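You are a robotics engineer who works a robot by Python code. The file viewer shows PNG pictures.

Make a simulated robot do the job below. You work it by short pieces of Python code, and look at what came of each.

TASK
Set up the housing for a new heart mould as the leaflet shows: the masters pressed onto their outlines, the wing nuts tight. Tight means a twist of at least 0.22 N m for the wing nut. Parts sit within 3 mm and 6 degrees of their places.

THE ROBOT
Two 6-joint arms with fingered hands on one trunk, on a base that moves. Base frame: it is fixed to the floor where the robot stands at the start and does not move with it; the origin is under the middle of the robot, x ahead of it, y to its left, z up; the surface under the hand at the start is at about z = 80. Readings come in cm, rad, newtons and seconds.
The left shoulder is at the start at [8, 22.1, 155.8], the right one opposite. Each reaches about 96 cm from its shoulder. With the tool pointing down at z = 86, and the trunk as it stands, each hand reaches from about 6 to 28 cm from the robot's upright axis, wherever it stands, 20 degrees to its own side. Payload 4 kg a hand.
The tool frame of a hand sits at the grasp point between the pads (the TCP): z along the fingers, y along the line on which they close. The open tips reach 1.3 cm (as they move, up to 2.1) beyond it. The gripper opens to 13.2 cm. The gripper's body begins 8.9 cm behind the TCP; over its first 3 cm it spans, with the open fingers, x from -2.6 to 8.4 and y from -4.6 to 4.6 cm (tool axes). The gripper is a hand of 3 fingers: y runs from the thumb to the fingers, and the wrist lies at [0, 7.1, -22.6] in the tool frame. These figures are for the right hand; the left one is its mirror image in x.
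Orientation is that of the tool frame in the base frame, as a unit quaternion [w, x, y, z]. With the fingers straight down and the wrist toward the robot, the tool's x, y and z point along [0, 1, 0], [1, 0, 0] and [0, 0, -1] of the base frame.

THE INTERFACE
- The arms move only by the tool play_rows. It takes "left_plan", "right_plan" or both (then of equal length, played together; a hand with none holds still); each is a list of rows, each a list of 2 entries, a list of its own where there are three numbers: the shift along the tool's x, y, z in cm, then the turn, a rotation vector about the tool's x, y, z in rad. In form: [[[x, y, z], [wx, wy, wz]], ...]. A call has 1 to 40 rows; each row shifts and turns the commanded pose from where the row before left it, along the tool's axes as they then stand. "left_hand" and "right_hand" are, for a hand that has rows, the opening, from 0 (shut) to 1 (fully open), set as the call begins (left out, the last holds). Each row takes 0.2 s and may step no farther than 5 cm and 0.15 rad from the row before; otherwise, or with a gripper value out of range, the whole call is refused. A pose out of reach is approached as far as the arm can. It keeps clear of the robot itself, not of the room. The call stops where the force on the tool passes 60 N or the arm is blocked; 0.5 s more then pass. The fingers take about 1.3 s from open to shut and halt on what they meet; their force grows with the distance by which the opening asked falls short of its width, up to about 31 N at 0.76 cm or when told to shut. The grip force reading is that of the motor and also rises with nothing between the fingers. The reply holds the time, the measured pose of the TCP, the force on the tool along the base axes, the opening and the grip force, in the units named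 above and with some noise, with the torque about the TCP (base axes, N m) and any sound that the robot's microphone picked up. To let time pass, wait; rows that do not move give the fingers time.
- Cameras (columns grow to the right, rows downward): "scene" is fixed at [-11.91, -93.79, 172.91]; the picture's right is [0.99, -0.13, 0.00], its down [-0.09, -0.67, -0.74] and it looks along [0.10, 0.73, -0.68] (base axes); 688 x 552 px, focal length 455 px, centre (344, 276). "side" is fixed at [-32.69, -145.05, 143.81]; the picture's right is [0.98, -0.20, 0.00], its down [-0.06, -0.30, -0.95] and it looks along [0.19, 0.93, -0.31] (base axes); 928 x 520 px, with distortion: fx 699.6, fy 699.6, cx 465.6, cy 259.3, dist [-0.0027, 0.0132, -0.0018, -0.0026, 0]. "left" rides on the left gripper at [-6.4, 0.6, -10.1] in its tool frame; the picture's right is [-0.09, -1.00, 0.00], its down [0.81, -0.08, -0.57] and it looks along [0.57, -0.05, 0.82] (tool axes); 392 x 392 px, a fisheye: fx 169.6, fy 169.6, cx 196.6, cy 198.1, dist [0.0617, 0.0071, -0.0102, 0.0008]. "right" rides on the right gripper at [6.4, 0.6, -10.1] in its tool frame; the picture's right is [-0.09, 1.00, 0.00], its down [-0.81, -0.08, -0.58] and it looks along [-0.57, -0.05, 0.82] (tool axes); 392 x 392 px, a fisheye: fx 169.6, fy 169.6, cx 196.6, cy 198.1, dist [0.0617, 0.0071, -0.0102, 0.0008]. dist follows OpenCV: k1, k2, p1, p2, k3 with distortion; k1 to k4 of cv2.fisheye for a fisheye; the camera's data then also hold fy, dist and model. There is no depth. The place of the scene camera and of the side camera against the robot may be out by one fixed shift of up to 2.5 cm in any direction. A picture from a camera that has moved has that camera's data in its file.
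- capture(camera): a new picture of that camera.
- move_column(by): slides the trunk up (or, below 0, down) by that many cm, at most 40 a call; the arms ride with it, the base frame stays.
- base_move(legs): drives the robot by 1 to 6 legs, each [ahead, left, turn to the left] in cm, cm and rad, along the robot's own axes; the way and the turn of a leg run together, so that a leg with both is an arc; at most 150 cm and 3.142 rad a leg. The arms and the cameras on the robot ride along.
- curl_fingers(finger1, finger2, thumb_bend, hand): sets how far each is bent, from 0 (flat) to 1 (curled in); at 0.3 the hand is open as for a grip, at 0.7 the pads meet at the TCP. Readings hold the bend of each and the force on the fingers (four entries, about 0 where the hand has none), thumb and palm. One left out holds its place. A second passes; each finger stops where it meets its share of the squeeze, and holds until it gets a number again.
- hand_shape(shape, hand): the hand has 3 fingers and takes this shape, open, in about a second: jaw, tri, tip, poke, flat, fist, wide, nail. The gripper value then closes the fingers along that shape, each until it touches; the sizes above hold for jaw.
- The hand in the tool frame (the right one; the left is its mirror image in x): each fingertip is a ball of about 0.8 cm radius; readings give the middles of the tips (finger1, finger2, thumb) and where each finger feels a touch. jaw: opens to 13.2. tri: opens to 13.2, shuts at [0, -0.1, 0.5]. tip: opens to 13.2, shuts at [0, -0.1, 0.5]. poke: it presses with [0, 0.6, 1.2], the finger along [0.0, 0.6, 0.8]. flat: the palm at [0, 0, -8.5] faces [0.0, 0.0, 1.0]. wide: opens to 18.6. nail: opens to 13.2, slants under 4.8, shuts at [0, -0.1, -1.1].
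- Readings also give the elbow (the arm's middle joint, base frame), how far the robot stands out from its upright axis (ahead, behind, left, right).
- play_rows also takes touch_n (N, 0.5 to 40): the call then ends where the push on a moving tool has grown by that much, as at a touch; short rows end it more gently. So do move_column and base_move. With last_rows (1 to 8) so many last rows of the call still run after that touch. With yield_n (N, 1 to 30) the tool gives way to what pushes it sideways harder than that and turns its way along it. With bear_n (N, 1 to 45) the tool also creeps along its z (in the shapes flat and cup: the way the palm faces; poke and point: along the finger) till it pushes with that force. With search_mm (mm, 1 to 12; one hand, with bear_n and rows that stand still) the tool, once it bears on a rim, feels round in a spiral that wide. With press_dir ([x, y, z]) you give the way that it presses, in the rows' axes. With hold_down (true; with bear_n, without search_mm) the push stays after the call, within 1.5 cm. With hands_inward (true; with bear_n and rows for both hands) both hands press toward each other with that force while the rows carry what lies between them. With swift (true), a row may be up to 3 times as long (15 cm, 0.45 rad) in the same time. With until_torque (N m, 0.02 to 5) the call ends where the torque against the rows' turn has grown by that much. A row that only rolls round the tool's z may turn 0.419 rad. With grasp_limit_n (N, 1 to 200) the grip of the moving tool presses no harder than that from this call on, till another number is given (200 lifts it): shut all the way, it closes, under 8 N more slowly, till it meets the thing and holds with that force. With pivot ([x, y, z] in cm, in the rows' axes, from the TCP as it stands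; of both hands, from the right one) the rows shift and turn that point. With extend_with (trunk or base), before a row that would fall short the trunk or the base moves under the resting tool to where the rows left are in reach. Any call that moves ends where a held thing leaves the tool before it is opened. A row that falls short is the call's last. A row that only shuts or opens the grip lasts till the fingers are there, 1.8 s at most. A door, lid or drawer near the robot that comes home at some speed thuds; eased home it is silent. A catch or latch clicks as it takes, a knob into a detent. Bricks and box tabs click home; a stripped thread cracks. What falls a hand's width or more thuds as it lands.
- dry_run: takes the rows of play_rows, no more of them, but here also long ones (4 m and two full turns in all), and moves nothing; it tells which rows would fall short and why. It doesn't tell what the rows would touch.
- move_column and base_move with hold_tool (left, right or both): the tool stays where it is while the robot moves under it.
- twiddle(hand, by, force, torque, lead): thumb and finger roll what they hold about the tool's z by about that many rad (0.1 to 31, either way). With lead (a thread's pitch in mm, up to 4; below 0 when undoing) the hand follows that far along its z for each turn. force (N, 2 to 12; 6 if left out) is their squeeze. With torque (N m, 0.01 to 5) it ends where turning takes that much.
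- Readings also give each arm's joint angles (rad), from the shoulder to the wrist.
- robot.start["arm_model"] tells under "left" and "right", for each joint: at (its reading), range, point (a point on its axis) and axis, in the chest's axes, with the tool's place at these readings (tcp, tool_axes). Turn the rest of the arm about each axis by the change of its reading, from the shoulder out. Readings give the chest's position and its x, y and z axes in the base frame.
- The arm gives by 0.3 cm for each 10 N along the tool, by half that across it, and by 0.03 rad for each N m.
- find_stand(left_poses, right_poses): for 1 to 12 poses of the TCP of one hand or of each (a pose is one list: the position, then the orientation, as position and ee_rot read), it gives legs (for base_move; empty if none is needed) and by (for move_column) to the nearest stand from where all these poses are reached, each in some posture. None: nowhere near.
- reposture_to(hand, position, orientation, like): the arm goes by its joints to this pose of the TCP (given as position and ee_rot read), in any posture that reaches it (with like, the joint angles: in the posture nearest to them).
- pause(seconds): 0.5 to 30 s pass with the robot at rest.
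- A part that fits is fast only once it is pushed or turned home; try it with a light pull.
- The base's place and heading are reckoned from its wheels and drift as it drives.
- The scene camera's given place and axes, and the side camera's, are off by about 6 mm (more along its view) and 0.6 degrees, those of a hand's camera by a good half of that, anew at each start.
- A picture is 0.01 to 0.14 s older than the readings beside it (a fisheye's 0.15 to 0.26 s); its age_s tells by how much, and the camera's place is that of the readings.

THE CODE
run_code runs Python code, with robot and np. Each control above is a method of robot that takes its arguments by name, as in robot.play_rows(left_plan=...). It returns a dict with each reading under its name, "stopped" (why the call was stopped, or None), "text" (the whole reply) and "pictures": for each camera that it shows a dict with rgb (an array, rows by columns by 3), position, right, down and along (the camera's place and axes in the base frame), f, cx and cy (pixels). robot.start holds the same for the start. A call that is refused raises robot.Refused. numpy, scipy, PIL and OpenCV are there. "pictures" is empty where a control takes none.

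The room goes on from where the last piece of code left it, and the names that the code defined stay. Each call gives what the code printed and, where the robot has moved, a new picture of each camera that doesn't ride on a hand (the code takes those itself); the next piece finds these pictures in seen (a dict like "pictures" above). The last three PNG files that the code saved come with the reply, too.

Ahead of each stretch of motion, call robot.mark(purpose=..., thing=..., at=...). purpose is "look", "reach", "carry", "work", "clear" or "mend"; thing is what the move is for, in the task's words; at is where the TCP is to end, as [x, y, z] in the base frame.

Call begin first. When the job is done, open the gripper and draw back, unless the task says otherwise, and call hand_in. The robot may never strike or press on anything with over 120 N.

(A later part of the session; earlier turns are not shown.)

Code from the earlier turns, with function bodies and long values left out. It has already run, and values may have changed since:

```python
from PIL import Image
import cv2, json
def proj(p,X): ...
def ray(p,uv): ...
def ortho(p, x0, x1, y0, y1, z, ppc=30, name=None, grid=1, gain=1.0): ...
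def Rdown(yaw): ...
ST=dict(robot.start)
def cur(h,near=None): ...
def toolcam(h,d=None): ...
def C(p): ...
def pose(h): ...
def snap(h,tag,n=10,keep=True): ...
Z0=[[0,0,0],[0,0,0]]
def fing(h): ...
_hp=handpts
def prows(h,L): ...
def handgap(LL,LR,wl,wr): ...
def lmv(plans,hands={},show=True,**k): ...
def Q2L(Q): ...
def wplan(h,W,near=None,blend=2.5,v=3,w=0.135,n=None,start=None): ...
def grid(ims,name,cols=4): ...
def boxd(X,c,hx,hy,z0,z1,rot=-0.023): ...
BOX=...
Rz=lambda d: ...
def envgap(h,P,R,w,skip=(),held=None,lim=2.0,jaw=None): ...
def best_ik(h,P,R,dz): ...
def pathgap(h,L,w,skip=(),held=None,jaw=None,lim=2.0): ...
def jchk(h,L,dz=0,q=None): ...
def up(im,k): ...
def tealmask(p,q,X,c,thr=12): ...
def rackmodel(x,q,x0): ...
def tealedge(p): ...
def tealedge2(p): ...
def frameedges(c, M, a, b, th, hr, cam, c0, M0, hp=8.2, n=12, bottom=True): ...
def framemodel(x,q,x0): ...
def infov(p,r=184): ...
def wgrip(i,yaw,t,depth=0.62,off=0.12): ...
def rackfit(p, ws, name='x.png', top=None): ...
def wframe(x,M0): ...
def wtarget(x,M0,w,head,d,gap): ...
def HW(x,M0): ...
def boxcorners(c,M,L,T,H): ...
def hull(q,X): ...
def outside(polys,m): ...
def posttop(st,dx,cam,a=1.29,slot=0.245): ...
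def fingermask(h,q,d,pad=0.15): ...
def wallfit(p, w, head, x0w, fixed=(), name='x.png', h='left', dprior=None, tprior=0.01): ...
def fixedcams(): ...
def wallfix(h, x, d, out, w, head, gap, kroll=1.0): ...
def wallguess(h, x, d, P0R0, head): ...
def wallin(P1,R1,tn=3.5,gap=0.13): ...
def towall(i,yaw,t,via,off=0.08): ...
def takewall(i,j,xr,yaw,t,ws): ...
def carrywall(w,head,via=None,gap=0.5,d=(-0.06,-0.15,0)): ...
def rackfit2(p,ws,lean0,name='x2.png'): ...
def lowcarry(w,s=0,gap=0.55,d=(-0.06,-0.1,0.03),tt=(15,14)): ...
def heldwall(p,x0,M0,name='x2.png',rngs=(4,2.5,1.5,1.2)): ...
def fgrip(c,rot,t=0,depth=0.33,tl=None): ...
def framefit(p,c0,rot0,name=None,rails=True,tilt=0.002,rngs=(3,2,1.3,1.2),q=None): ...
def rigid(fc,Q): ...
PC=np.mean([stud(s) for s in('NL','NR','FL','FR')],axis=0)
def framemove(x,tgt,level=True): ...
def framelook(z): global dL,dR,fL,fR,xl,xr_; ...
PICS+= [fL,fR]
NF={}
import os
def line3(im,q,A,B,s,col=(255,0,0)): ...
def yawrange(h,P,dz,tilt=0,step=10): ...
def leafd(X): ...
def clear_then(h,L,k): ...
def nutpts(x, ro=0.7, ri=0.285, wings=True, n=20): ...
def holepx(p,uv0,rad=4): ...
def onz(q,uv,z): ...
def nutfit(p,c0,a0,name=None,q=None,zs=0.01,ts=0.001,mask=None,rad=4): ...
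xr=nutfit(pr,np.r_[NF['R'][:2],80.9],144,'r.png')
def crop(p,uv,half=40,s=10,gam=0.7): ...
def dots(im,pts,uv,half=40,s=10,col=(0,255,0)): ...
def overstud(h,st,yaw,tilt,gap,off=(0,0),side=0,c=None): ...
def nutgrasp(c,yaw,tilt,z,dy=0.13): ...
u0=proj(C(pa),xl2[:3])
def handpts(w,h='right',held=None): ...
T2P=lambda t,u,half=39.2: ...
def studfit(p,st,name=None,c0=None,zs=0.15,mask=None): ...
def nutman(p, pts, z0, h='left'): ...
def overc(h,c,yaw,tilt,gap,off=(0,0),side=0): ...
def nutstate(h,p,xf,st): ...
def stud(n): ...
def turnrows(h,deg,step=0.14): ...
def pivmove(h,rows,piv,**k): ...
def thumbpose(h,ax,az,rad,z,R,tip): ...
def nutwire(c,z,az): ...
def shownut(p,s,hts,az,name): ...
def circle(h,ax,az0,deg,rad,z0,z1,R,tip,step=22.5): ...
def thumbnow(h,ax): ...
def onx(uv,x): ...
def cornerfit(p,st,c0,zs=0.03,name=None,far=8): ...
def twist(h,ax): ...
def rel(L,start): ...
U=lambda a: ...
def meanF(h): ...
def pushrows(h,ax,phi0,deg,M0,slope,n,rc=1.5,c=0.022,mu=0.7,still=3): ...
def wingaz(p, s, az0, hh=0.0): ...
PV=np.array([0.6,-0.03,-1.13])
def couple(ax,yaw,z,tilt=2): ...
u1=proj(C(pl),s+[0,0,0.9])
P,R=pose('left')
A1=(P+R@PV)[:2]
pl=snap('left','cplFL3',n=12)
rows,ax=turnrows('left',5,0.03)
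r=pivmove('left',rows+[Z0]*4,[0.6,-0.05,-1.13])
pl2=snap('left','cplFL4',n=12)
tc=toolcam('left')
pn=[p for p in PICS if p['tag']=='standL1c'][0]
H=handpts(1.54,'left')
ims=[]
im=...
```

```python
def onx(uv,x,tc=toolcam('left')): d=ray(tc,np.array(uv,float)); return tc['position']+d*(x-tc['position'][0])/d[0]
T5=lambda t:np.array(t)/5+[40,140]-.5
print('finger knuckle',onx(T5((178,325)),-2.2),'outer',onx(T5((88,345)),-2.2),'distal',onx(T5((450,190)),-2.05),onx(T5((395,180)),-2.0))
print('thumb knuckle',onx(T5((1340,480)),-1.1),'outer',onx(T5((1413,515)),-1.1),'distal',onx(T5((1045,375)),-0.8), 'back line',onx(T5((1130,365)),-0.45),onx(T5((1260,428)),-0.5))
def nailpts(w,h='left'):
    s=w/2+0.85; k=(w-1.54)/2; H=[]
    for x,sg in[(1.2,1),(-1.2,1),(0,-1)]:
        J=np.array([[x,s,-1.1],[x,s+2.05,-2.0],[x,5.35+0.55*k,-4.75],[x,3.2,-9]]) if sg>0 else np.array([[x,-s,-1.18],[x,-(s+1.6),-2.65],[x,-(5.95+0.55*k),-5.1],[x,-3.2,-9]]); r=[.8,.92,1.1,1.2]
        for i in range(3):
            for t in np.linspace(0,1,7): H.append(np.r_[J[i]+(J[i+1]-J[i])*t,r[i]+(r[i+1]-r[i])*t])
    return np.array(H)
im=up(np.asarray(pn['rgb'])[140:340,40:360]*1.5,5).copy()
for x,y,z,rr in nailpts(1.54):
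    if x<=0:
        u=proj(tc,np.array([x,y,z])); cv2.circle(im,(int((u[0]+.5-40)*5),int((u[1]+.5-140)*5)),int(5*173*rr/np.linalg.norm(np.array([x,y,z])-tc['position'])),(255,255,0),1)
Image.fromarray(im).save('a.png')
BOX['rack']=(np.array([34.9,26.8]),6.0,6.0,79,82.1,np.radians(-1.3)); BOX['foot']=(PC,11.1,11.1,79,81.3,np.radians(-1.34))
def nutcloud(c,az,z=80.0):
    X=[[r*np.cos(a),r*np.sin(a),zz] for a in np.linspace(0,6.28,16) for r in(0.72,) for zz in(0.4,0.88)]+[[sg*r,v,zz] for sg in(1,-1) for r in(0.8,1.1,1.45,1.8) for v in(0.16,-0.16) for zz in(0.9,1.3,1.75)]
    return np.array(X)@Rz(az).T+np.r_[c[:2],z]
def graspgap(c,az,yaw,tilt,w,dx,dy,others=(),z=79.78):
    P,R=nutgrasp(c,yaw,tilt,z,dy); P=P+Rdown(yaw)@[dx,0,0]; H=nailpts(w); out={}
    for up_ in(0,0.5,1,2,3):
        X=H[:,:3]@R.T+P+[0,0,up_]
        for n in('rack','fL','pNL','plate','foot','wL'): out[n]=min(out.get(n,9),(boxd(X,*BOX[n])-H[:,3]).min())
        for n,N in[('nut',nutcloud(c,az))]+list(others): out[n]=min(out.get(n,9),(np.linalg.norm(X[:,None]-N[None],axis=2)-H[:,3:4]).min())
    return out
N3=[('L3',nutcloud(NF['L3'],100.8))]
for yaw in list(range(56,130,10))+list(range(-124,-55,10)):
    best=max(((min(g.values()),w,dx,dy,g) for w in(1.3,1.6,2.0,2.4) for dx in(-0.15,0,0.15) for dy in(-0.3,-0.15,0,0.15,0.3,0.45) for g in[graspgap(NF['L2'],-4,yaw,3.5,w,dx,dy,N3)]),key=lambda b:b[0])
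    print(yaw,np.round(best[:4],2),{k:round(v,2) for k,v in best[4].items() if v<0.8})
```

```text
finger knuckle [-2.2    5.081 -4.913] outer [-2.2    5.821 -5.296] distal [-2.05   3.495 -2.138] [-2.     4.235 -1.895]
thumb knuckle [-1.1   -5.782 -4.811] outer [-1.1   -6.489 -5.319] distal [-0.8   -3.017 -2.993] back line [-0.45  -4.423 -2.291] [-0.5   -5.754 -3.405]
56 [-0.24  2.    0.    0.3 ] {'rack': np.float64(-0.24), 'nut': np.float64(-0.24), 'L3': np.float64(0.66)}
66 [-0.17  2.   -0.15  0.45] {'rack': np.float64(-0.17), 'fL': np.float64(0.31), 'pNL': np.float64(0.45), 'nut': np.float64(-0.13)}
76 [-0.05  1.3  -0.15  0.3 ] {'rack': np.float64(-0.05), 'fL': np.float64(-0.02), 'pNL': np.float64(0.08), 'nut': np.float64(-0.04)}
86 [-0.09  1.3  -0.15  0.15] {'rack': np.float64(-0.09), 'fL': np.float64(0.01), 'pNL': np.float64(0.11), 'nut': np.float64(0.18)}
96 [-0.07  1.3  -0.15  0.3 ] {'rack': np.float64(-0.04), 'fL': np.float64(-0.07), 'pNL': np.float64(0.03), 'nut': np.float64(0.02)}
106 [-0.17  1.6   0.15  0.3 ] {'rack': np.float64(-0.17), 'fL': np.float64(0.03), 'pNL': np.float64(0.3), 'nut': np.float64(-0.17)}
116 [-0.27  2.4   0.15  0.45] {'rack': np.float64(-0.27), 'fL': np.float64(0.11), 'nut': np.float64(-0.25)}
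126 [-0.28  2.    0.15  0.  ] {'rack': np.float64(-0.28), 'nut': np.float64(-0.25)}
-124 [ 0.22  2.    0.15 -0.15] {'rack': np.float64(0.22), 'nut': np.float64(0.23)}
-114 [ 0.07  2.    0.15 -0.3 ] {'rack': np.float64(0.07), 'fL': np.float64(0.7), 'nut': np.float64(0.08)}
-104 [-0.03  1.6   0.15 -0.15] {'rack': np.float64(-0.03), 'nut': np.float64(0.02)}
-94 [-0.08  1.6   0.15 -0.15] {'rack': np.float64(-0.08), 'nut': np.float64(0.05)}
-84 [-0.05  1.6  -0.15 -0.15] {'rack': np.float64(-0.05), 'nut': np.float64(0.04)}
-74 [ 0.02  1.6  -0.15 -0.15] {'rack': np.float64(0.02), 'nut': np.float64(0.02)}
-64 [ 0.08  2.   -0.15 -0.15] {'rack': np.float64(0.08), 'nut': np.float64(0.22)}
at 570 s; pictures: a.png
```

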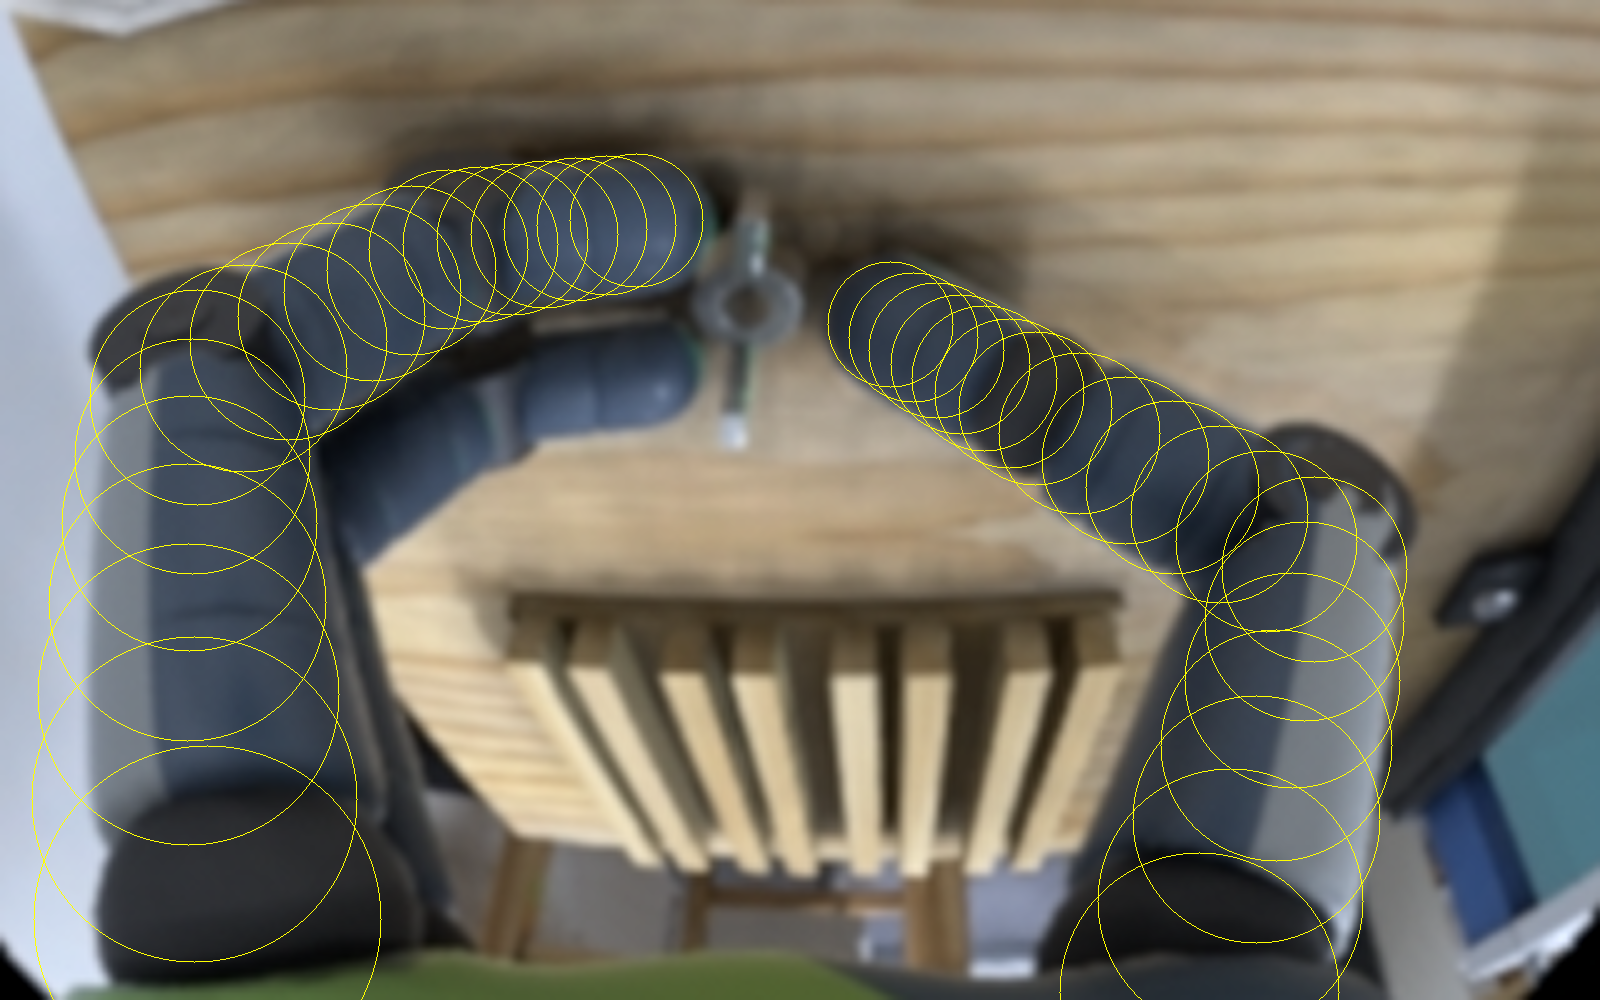

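```python
def handpts(w,h='right',held=None):
    m=1 if h=='right' else -1
    H=_hp(w,h)[:-4] if (SHAPE.get(h,ST[h+'_shape'])!='nail' or w>4.8) else nailpts(w)
    ex=[[0,y,-11.2,2.9] for y in(-1.8,0,1.8)]+[[m*6.6,0.6,-11,2.2],[-m*3.6,1,-13.5,2.0],[0,2.5,-16,4.3],[0,7.1,-22.6,6]]
    return np.vstack([H,ex]+([held] if held is not None else []))
SHAPE={'right':'nail'}
for yaw in(-126,-132):
  for t in(3,4.5):
    G_=nutgrasp(xr,yaw,t,79.75,0.15); print(yaw,t,[(dz,best_ik('right',*G_,dz)[0]) for dz in(0,-1,-2,-3)],[envgap('right',G_[0]+k*np.array([-0.45,-0.6,1]),G_[1],1.7,lim=3).get('leaflet') for k in(0,0.5,1,1.5,2,3)],[envgap('right',G_[0]+[0,0,k],G_[1],1.7,lim=3).get('leaflet') for k in(0,0.5,1,1.5,2,3)])
print(ST['chest position'],[l for l in ST['text'].split('\n') if 'trunk' in l])
```

```text
-126 3 [(0, -9), (-1, 0.25), (-2, 0.46), (-3, 0.57)] [0.8, 0.9, 0.8, 0.8, 0.9, 1.2] [0.8, 0.8, 0.6, 0.5, 0.3, -0.0]
-126 4.5 [(0, -9), (-1, -9), (-2, 0.42), (-3, 0.55)] [0.4, 0.9, 0.8, 0.7, 0.8, 1.1] [0.4, 0.6, 0.6, 0.4, 0.3, -0.1]
-132 3 [(0, -9), (-1, 0.37), (-2, 0.52), (-3, 0.62)] [0.4, 0.9, 1.0, 1.0, 1.1, 1.4] [0.4, 0.5, 0.7, 0.7, 0.5, 0.2]
-132 4.5 [(0, -9), (-1, 0.29), (-2, 0.48), (-3, 0.59)] [0.1, 0.6, 1.0, 1.0, 1.0, 1.3] [0.1, 0.2, 0.4, 0.5, 0.5, 0.2]
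[0.52, -0.0, 154.41] ['trunk travel left (down, up): [-79.6, 4.4]']
at 570 s; pictures: none, as the robot has not moved
```

```python
P,R=pose('left'); A1=(P+R@PV); y0=cur('left')[3]
L0=[couple(A1,y0+5,A1[2]),couple(A1,y0+8,A1[2]+0.4),couple(A1,y0+8,A1[2]+1.5)]
GL=nutgrasp(NF['L2'],-100,4,79.78,0.0); hv=GL[0]+[0,0,3.2]
st=np.r_[L0[-1][0],y0+8,2,0]
Q=wplan('left',[np.r_[46,9,90.6,85,5,0],np.r_[40,14,89.5,10,17,0],np.r_[34,17.5,88,-50,15,0],np.r_[hv[:2],86,-95,5,0],np.r_[hv,-100,4,0]],start=st,v=3,w=0.145)
L=L0+Q2L(Q); ok=jchk('left',L); g=pathgap('left',L[3:],1.8,skip=('rodFL',)); print(g,max(np.linalg.norm(r_[1]) for r_ in prows('left',L)))
print(handgap(L,[pose('right')]*len(L),1.8,2.3).min())
d=robot.dry_run(left_plan=prows('left',L)); print(d['text'][:600])
```

```text
left n 30 bad [] margins [1.401 0.829 0.76  2.226 0.023 1.073] end [-0.467 -0.315  1.664 -0.596 -1.56  -1.208] dq 0.16
{'fL': 1.2, 'fN': 1.2, 'pNL': 1.6} 0.14123703356584302
13.680375706782003
every row is in reach
left fingertips at the last pose, as now bent (base frame): [[29.7, 15.5, 84.2], [32.0, 15.0, 84.2], [31.4, 18.3, 84.1]]
at 570 s; pictures: scene, side
```

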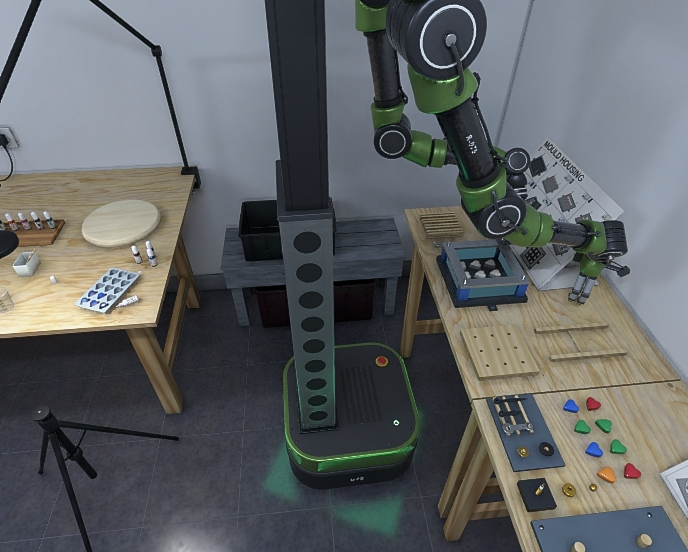

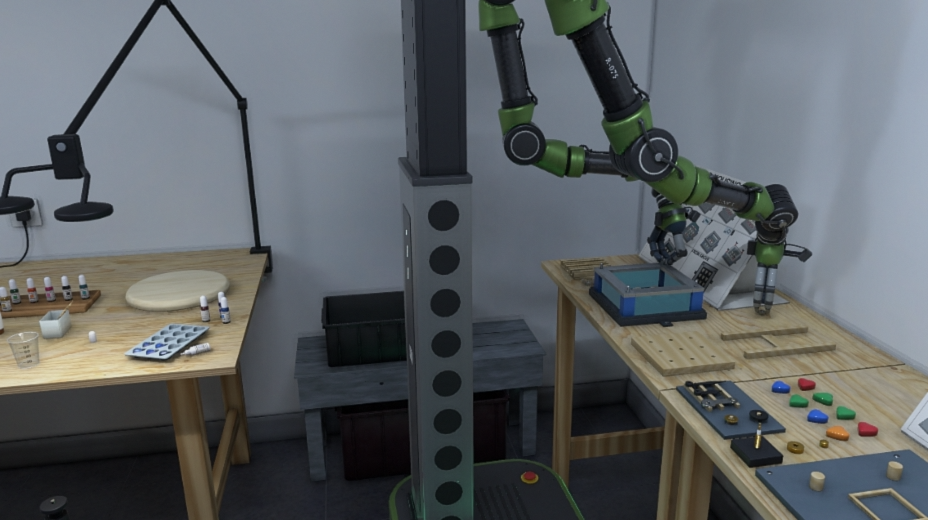

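```python
robot.mark(purpose='clear',thing='wing nut',at=[float(v) for v in L[3][0]])
r=lmv({'left':L[:4]}); fing('left')
if r['stopped'] is None:
    robot.mark(purpose='reach',thing='wing nut',at=[float(v) for v in GL[0]])
    r=lmv({'left':L[4:]+L[-1:]*2},{'left':1.9/13.2}); fing('left')
    pl=snap('left','hovL2n',n=14); x2=nutfit(pl,np.r_[NF['L2'][:2],80.87],-4); u=proj(C(pl),x2[:3])
    Image.fromarray(np.hstack([up(pl['rgb'],2),dots(crop(pl,u,39.2),proj(C(pl),nutpts(x2)[0]),u,39.2)])).save('a.png')
```

```text
t=571.0 stopped=None
 left [47.263  7.795 89.229 99.829  2.653 -0.169] F=[-0.5 -0.1 -0.1] T=[ 0.02 -0.02  0.02] w=1.53 gf=0.0
 ff [0.0, 0.1, 0.1, 0.0, 0.0, 0.1] tips [[-1.14, 1.54, -1.08], [1.18, 1.54, -1.08], [0.03, -1.57, -1.21]] [] []
t=576.7 stopped=None
 left [  30.914   16.548   82.986 -100.118    4.048    0.026] F=[ 0.7  0.4 -0.5] T=[-0.05 -0.03  0.02] w=1.89 gf=0.1
 ff [0.0, 0.1, 0.0, 0.0, 0.0, 0.0] tips [[-1.15, 1.64, -1.14], [1.25, 1.67, -1.06], [0.03, -1.84, -1.2]] [] []
hole [30.754 16.419 80.87 ] fit [30.786 16.433 80.871 -3.867 -0.    -0.   ]
at 577 s; pictures: scene, side, a.png
```

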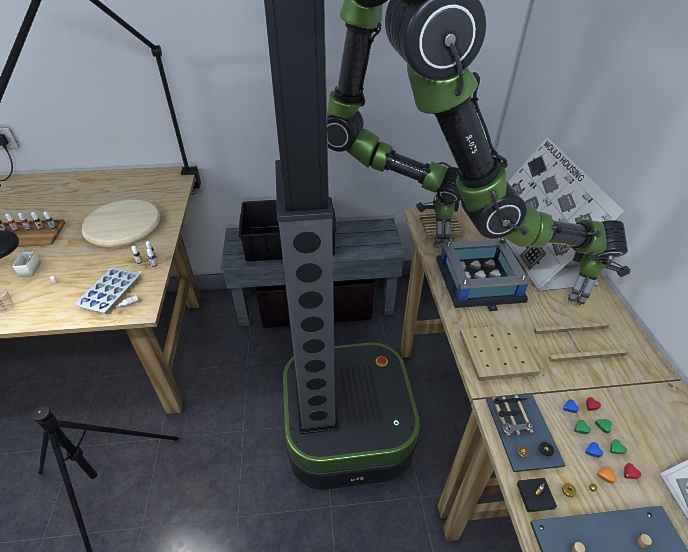

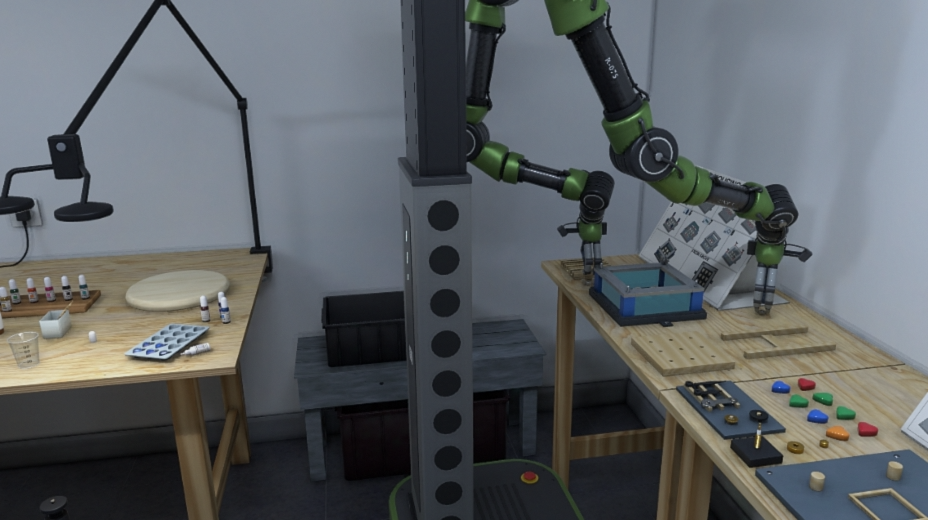

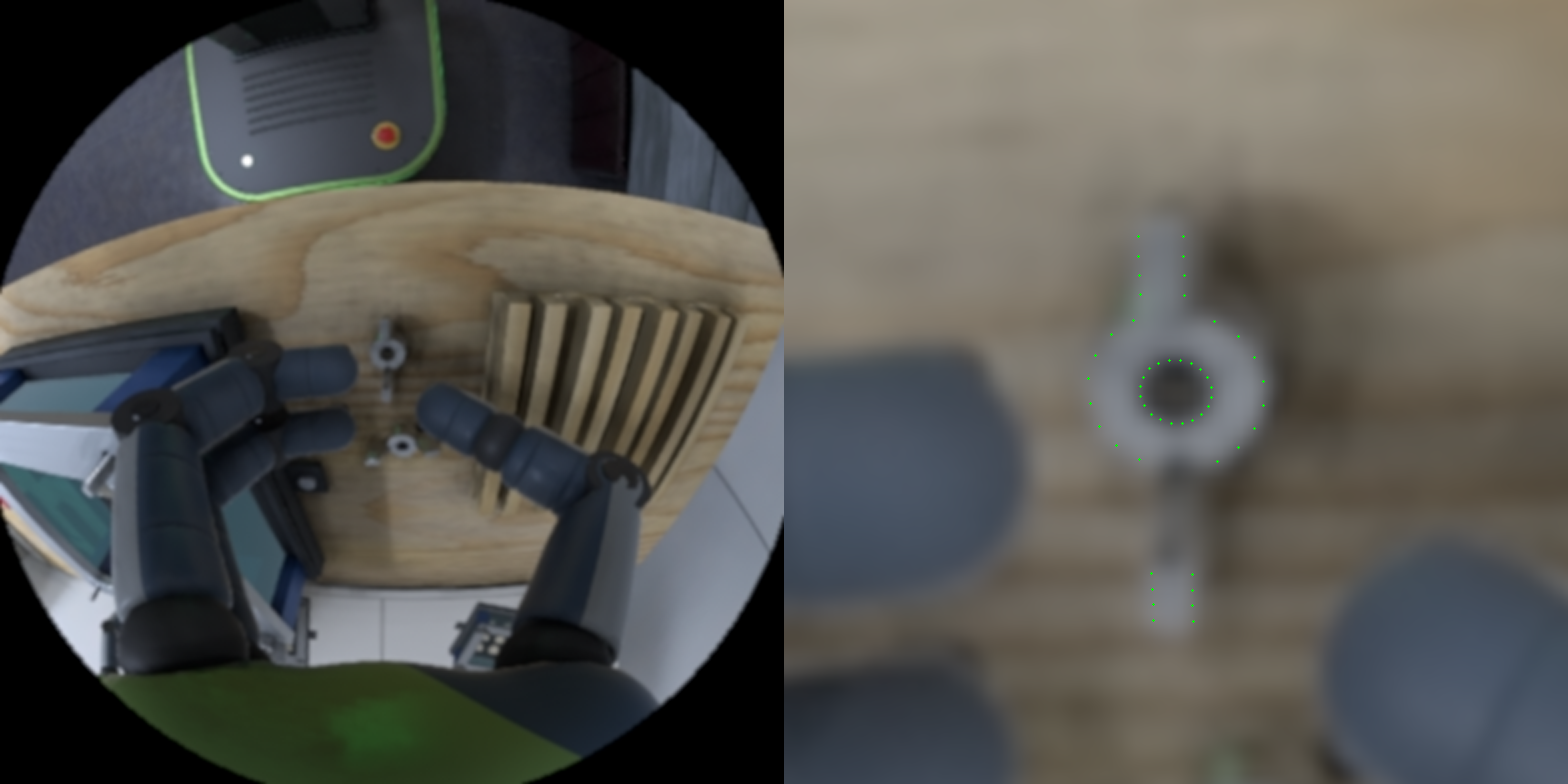

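```python
GL=nutgrasp(x2[:3]+[0.05,0,0],-98,4,80.55,-0.08); P,R=pose('left')
L=[(np.r_[GL[0][:2],z],GL[1]) for z in(82.4,81.6,81.0,80.7,80.55,80.55,80.55)]
r=lmv({'left':L},touch_n=4); fing('left')
pa=snap('left','atL2',n=12); x2=nutfit(pa,x2[:3],x2[3]); P,R=pose('left'); print(R.T@(x2[:3]-P)); u=proj(C(pa),x2[:3])
Image.fromarray(np.hstack([up(pa['rgb'],2),dots(crop(pa,u,39.2),proj(C(pa),nutpts(x2)[0]),u,39.2)])).save('a.png')
```

```text
t=578.4 stopped=None
 left [ 30.876  16.381  80.564 -98.118   4.023  -0.002] F=[-0.6 -0.4  0. ] T=[-0.01 -0.01 -0.01] w=1.89 gf=0.1
 ff [0.0, 0.1, 0.0, 0.1, 0.1, 0.0] tips [[-1.15, 1.64, -1.14], [1.25, 1.67, -1.06], [0.03, -1.84, -1.2]] [] []
hole [30.778 16.453 80.871] fit [30.787 16.441 80.874 -4.237 -0.    -0.   ]
[-0.096 -0.024 -0.312]
at 578 s; pictures: scene, side, a.png
```

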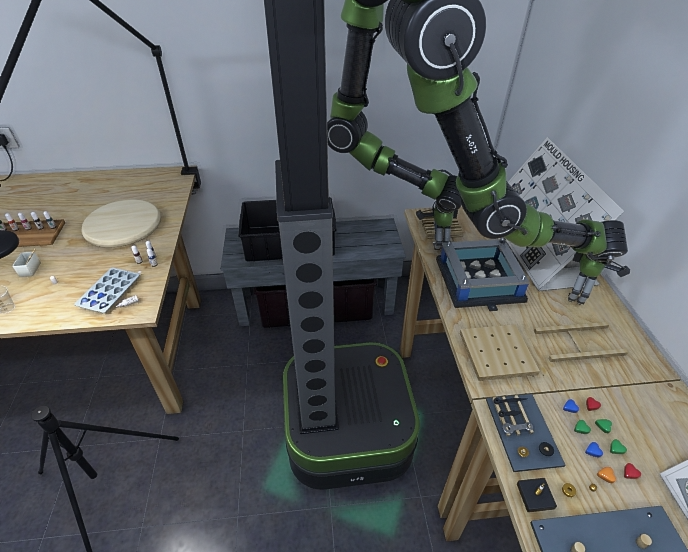

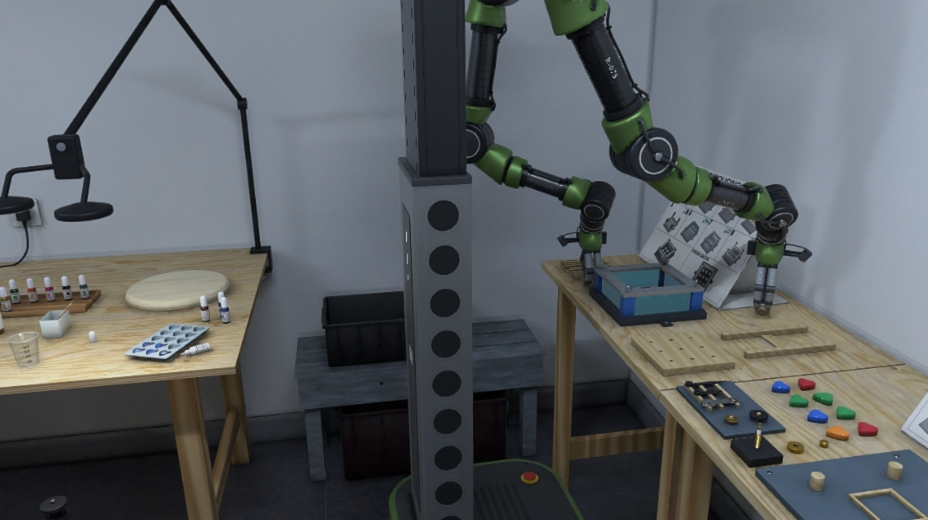

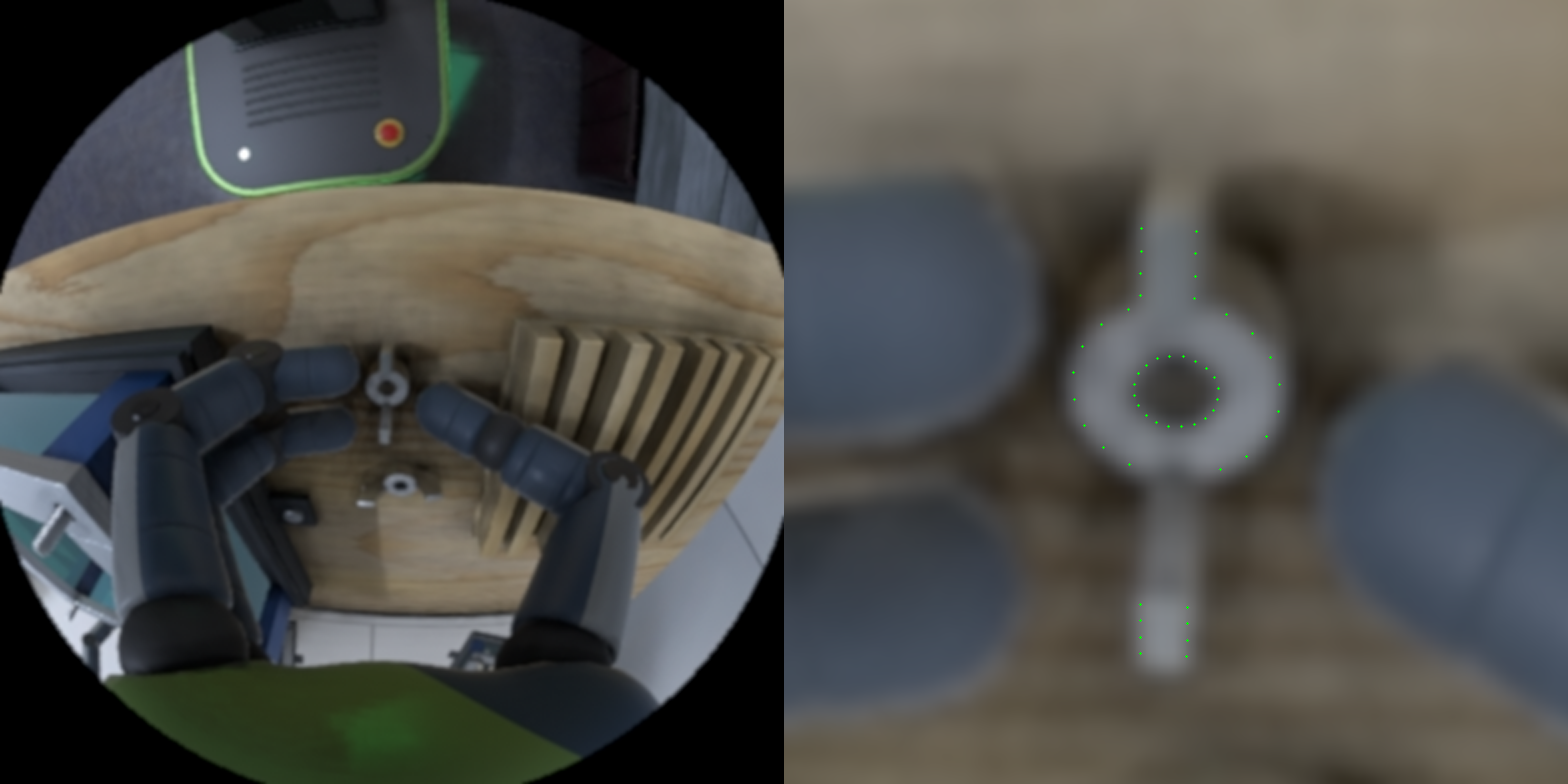

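```python
P,R=pose('left'); D=Rdown(-98)@[-0.07,0.42,0]
L=[(P+D*0.4+[0,0,-0.25],R),(P+D+[0,0,-0.5],R)]
r=lmv({'left':prows('left',L)+[Z0]*6},bear_n=3,press_dir=(R.T@[0,0,-1.]).tolist()); fing('left')
pa=snap('left','standL2',n=12); x2=nutfit(pa,x2[:3],x2[3],rad=6); P,R=pose('left'); print(R.T@(x2[:3]-P)); u=proj(C(pa),x2[:3])
Image.fromarray(np.hstack([up(pa['rgb'],2),dots(crop(pa,u,39.2),proj(C(pa),nutpts(x2)[0]),u,39.2)])).save('a.png')
```

```text
t=580.4 stopped=None
 left [ 30.95   15.967  79.929 -98.266   3.892   0.05 ] F=[-0.6  0.1  3.3] T=[ 0.05 -0.02  0.02] w=1.85 gf=0.1
 ff [0.0, 0.0, 0.0, 0.1, 4.0, 0.1] tips [[-1.15, 1.64, -1.14], [1.25, 1.67, -1.06], [0.03, -1.84, -1.2]] ['left_touch: [-, -, [0.03, -1.64, -0.18]]'] []
hole [30.934 16.338 80.874] fit [30.949 16.336 80.877 -4.17  -0.    -0.   ]
[-0.053 -0.299 -0.97 ]
at 580 s; pictures: scene, side, a.png
```

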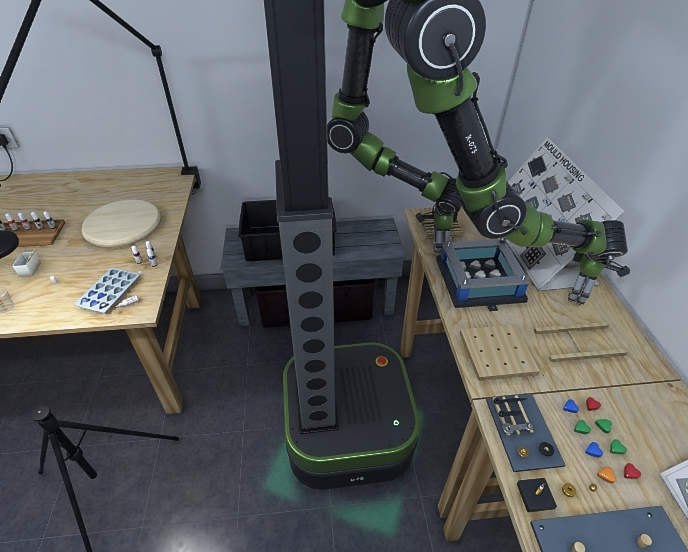

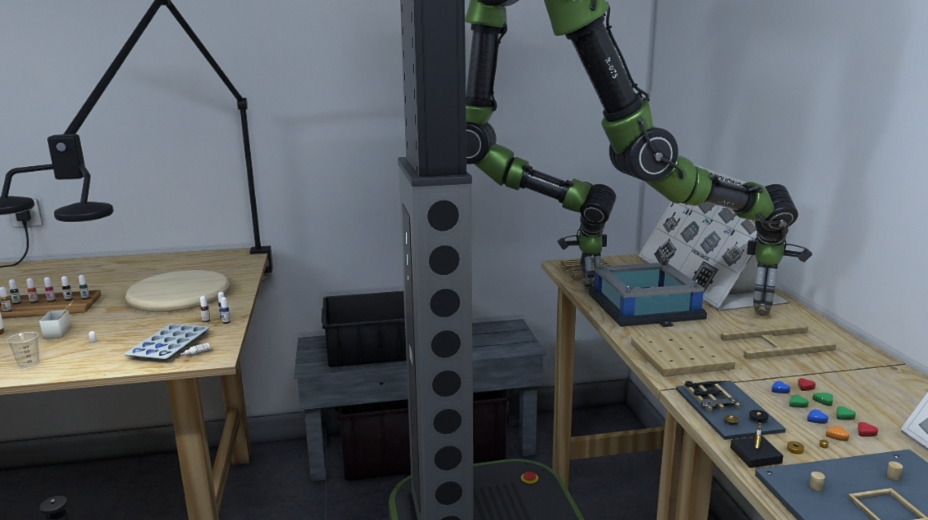

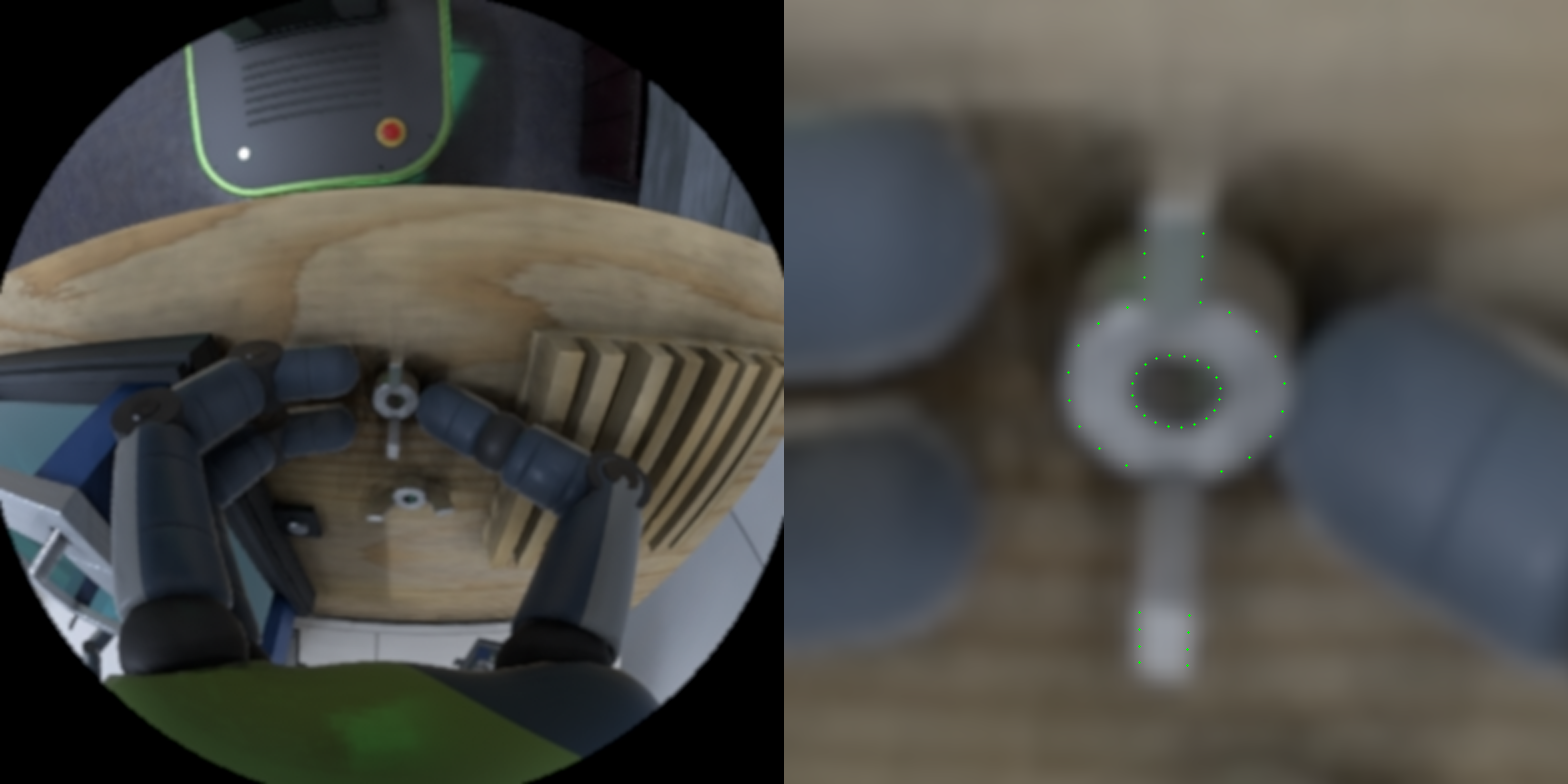

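```python
r=lmv({'left':[Z0]*4},{'left':0},bear_n=3,grasp_limit_n=7); fing('left')
pb=snap('left','gripL2',n=16); Image.fromarray(np.hstack([crop([p for p in PICS if p['tag']=='gripL1c'][0],u0,39.2),crop(pb,u0,39.2)])).save('a.png')
```

```text
t=583.0 stopped=None
 left [ 30.893  16.024  79.803 -98.246   4.081   0.001] F=[0.  0.1 3.9] T=[0.03 0.04 0.02] w=0.57 gf=6.8
 ff [4.1, 2.4, 0.0, 0.0, 7.5, 0.0] tips [[-1.24, 1.15, -1.04], [1.15, 1.06, -1.09], [-0.03, -1.04, -1.32]] ['left_touch: [[-1.08, 0.56, -1.1], [1.19, 0.35, -1.23], [-0.11, -0.49, -1.04]]'] []
at 583 s; pictures: scene, side, a.png
```

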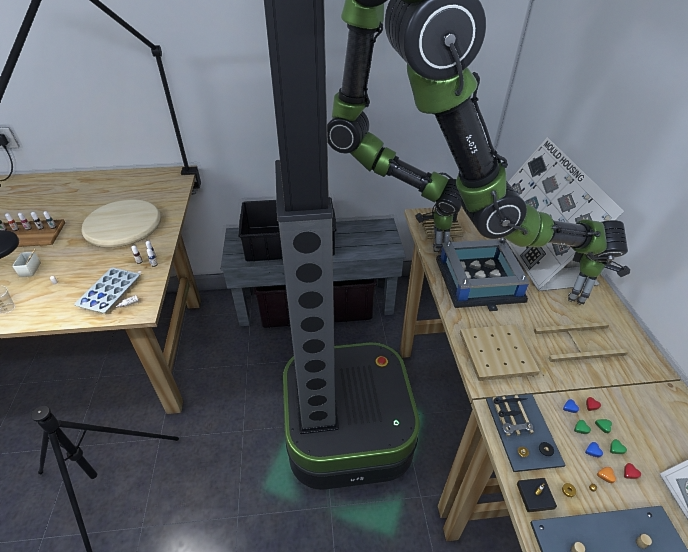

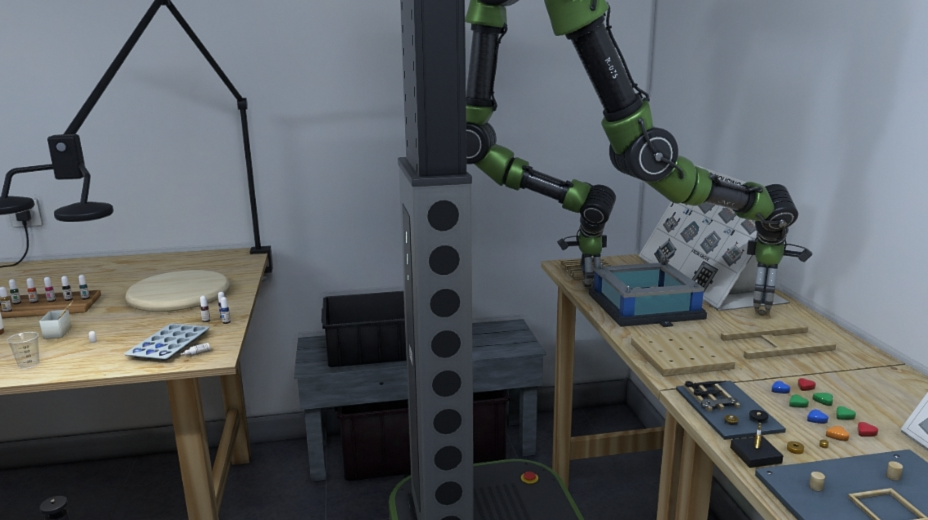

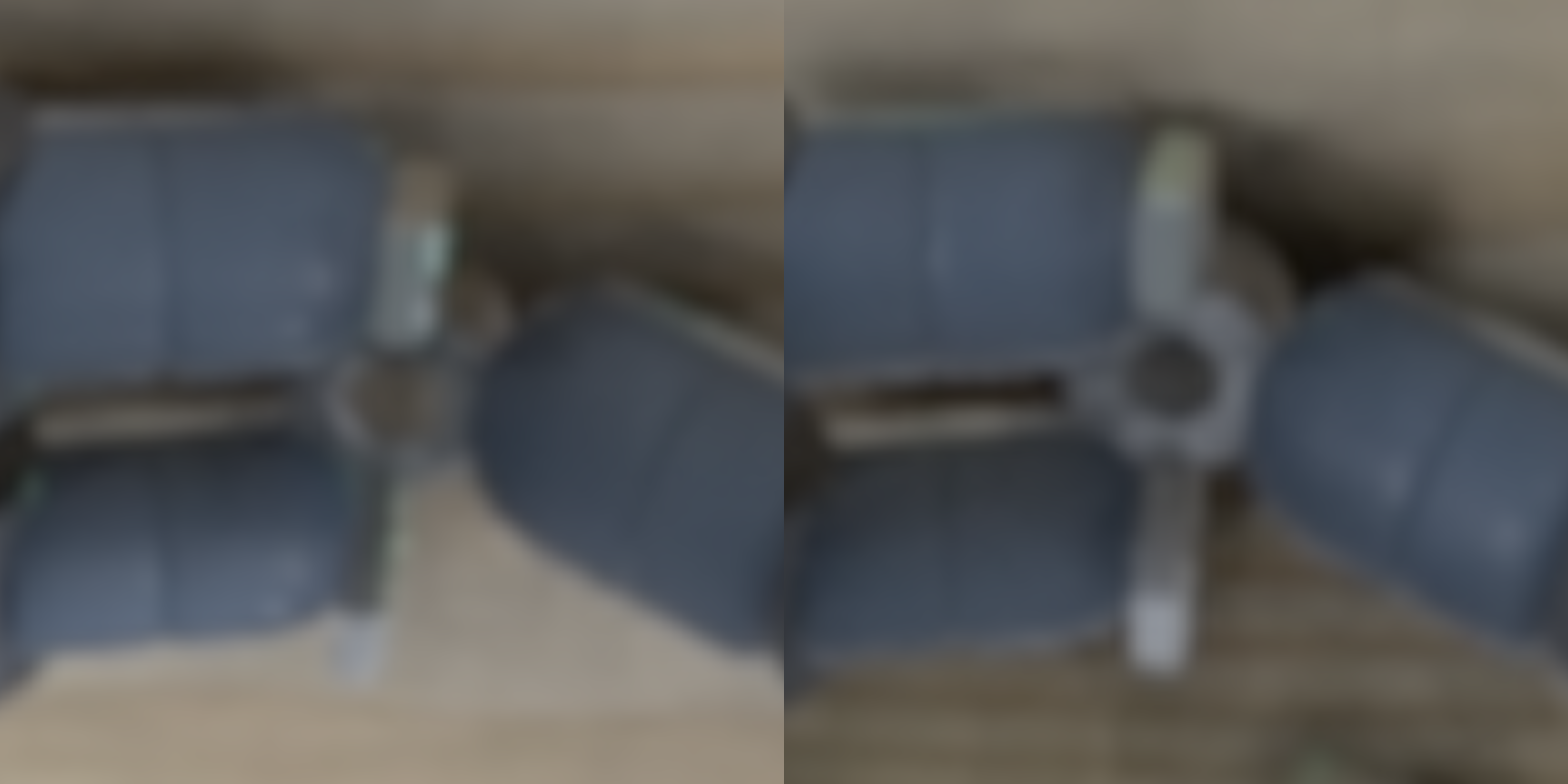

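```python
P,R=pose('left'); RG=R.copy()
robot.mark(purpose='carry',thing='wing nut',at=[30.6,7.7,87.7])
r=lmv({'left':[(P+[0,0,k],R) for k in(0.8,1.6,2.4,3.2)]}); fing('left')
pc=snap('left','liftL2',n=12); Image.fromarray(np.hstack([crop(pb,u0,39.2),crop(pc,u0,39.2)])).save('a.png')
```

```text
t=584.2 stopped=None
 left [ 30.81   16.02   82.985 -98.266   4.057   0.016] F=[-0.1 -0.6 -0.2] T=[-0.02 -0.02  0.02] w=0.57 gf=7.1
 ff [3.3, 1.9, 0.1, 0.1, 4.4, 0.0] tips [[-1.24, 1.15, -1.04], [1.15, 1.06, -1.09], [-0.03, -1.04, -1.32]] ['left_touch: [[-1.07, 0.61, -1.04], [1.08, 0.46, -1.07], [-0.11, -0.38, -1.0]]'] []
at 584 s; pictures: scene, side, a.png
```

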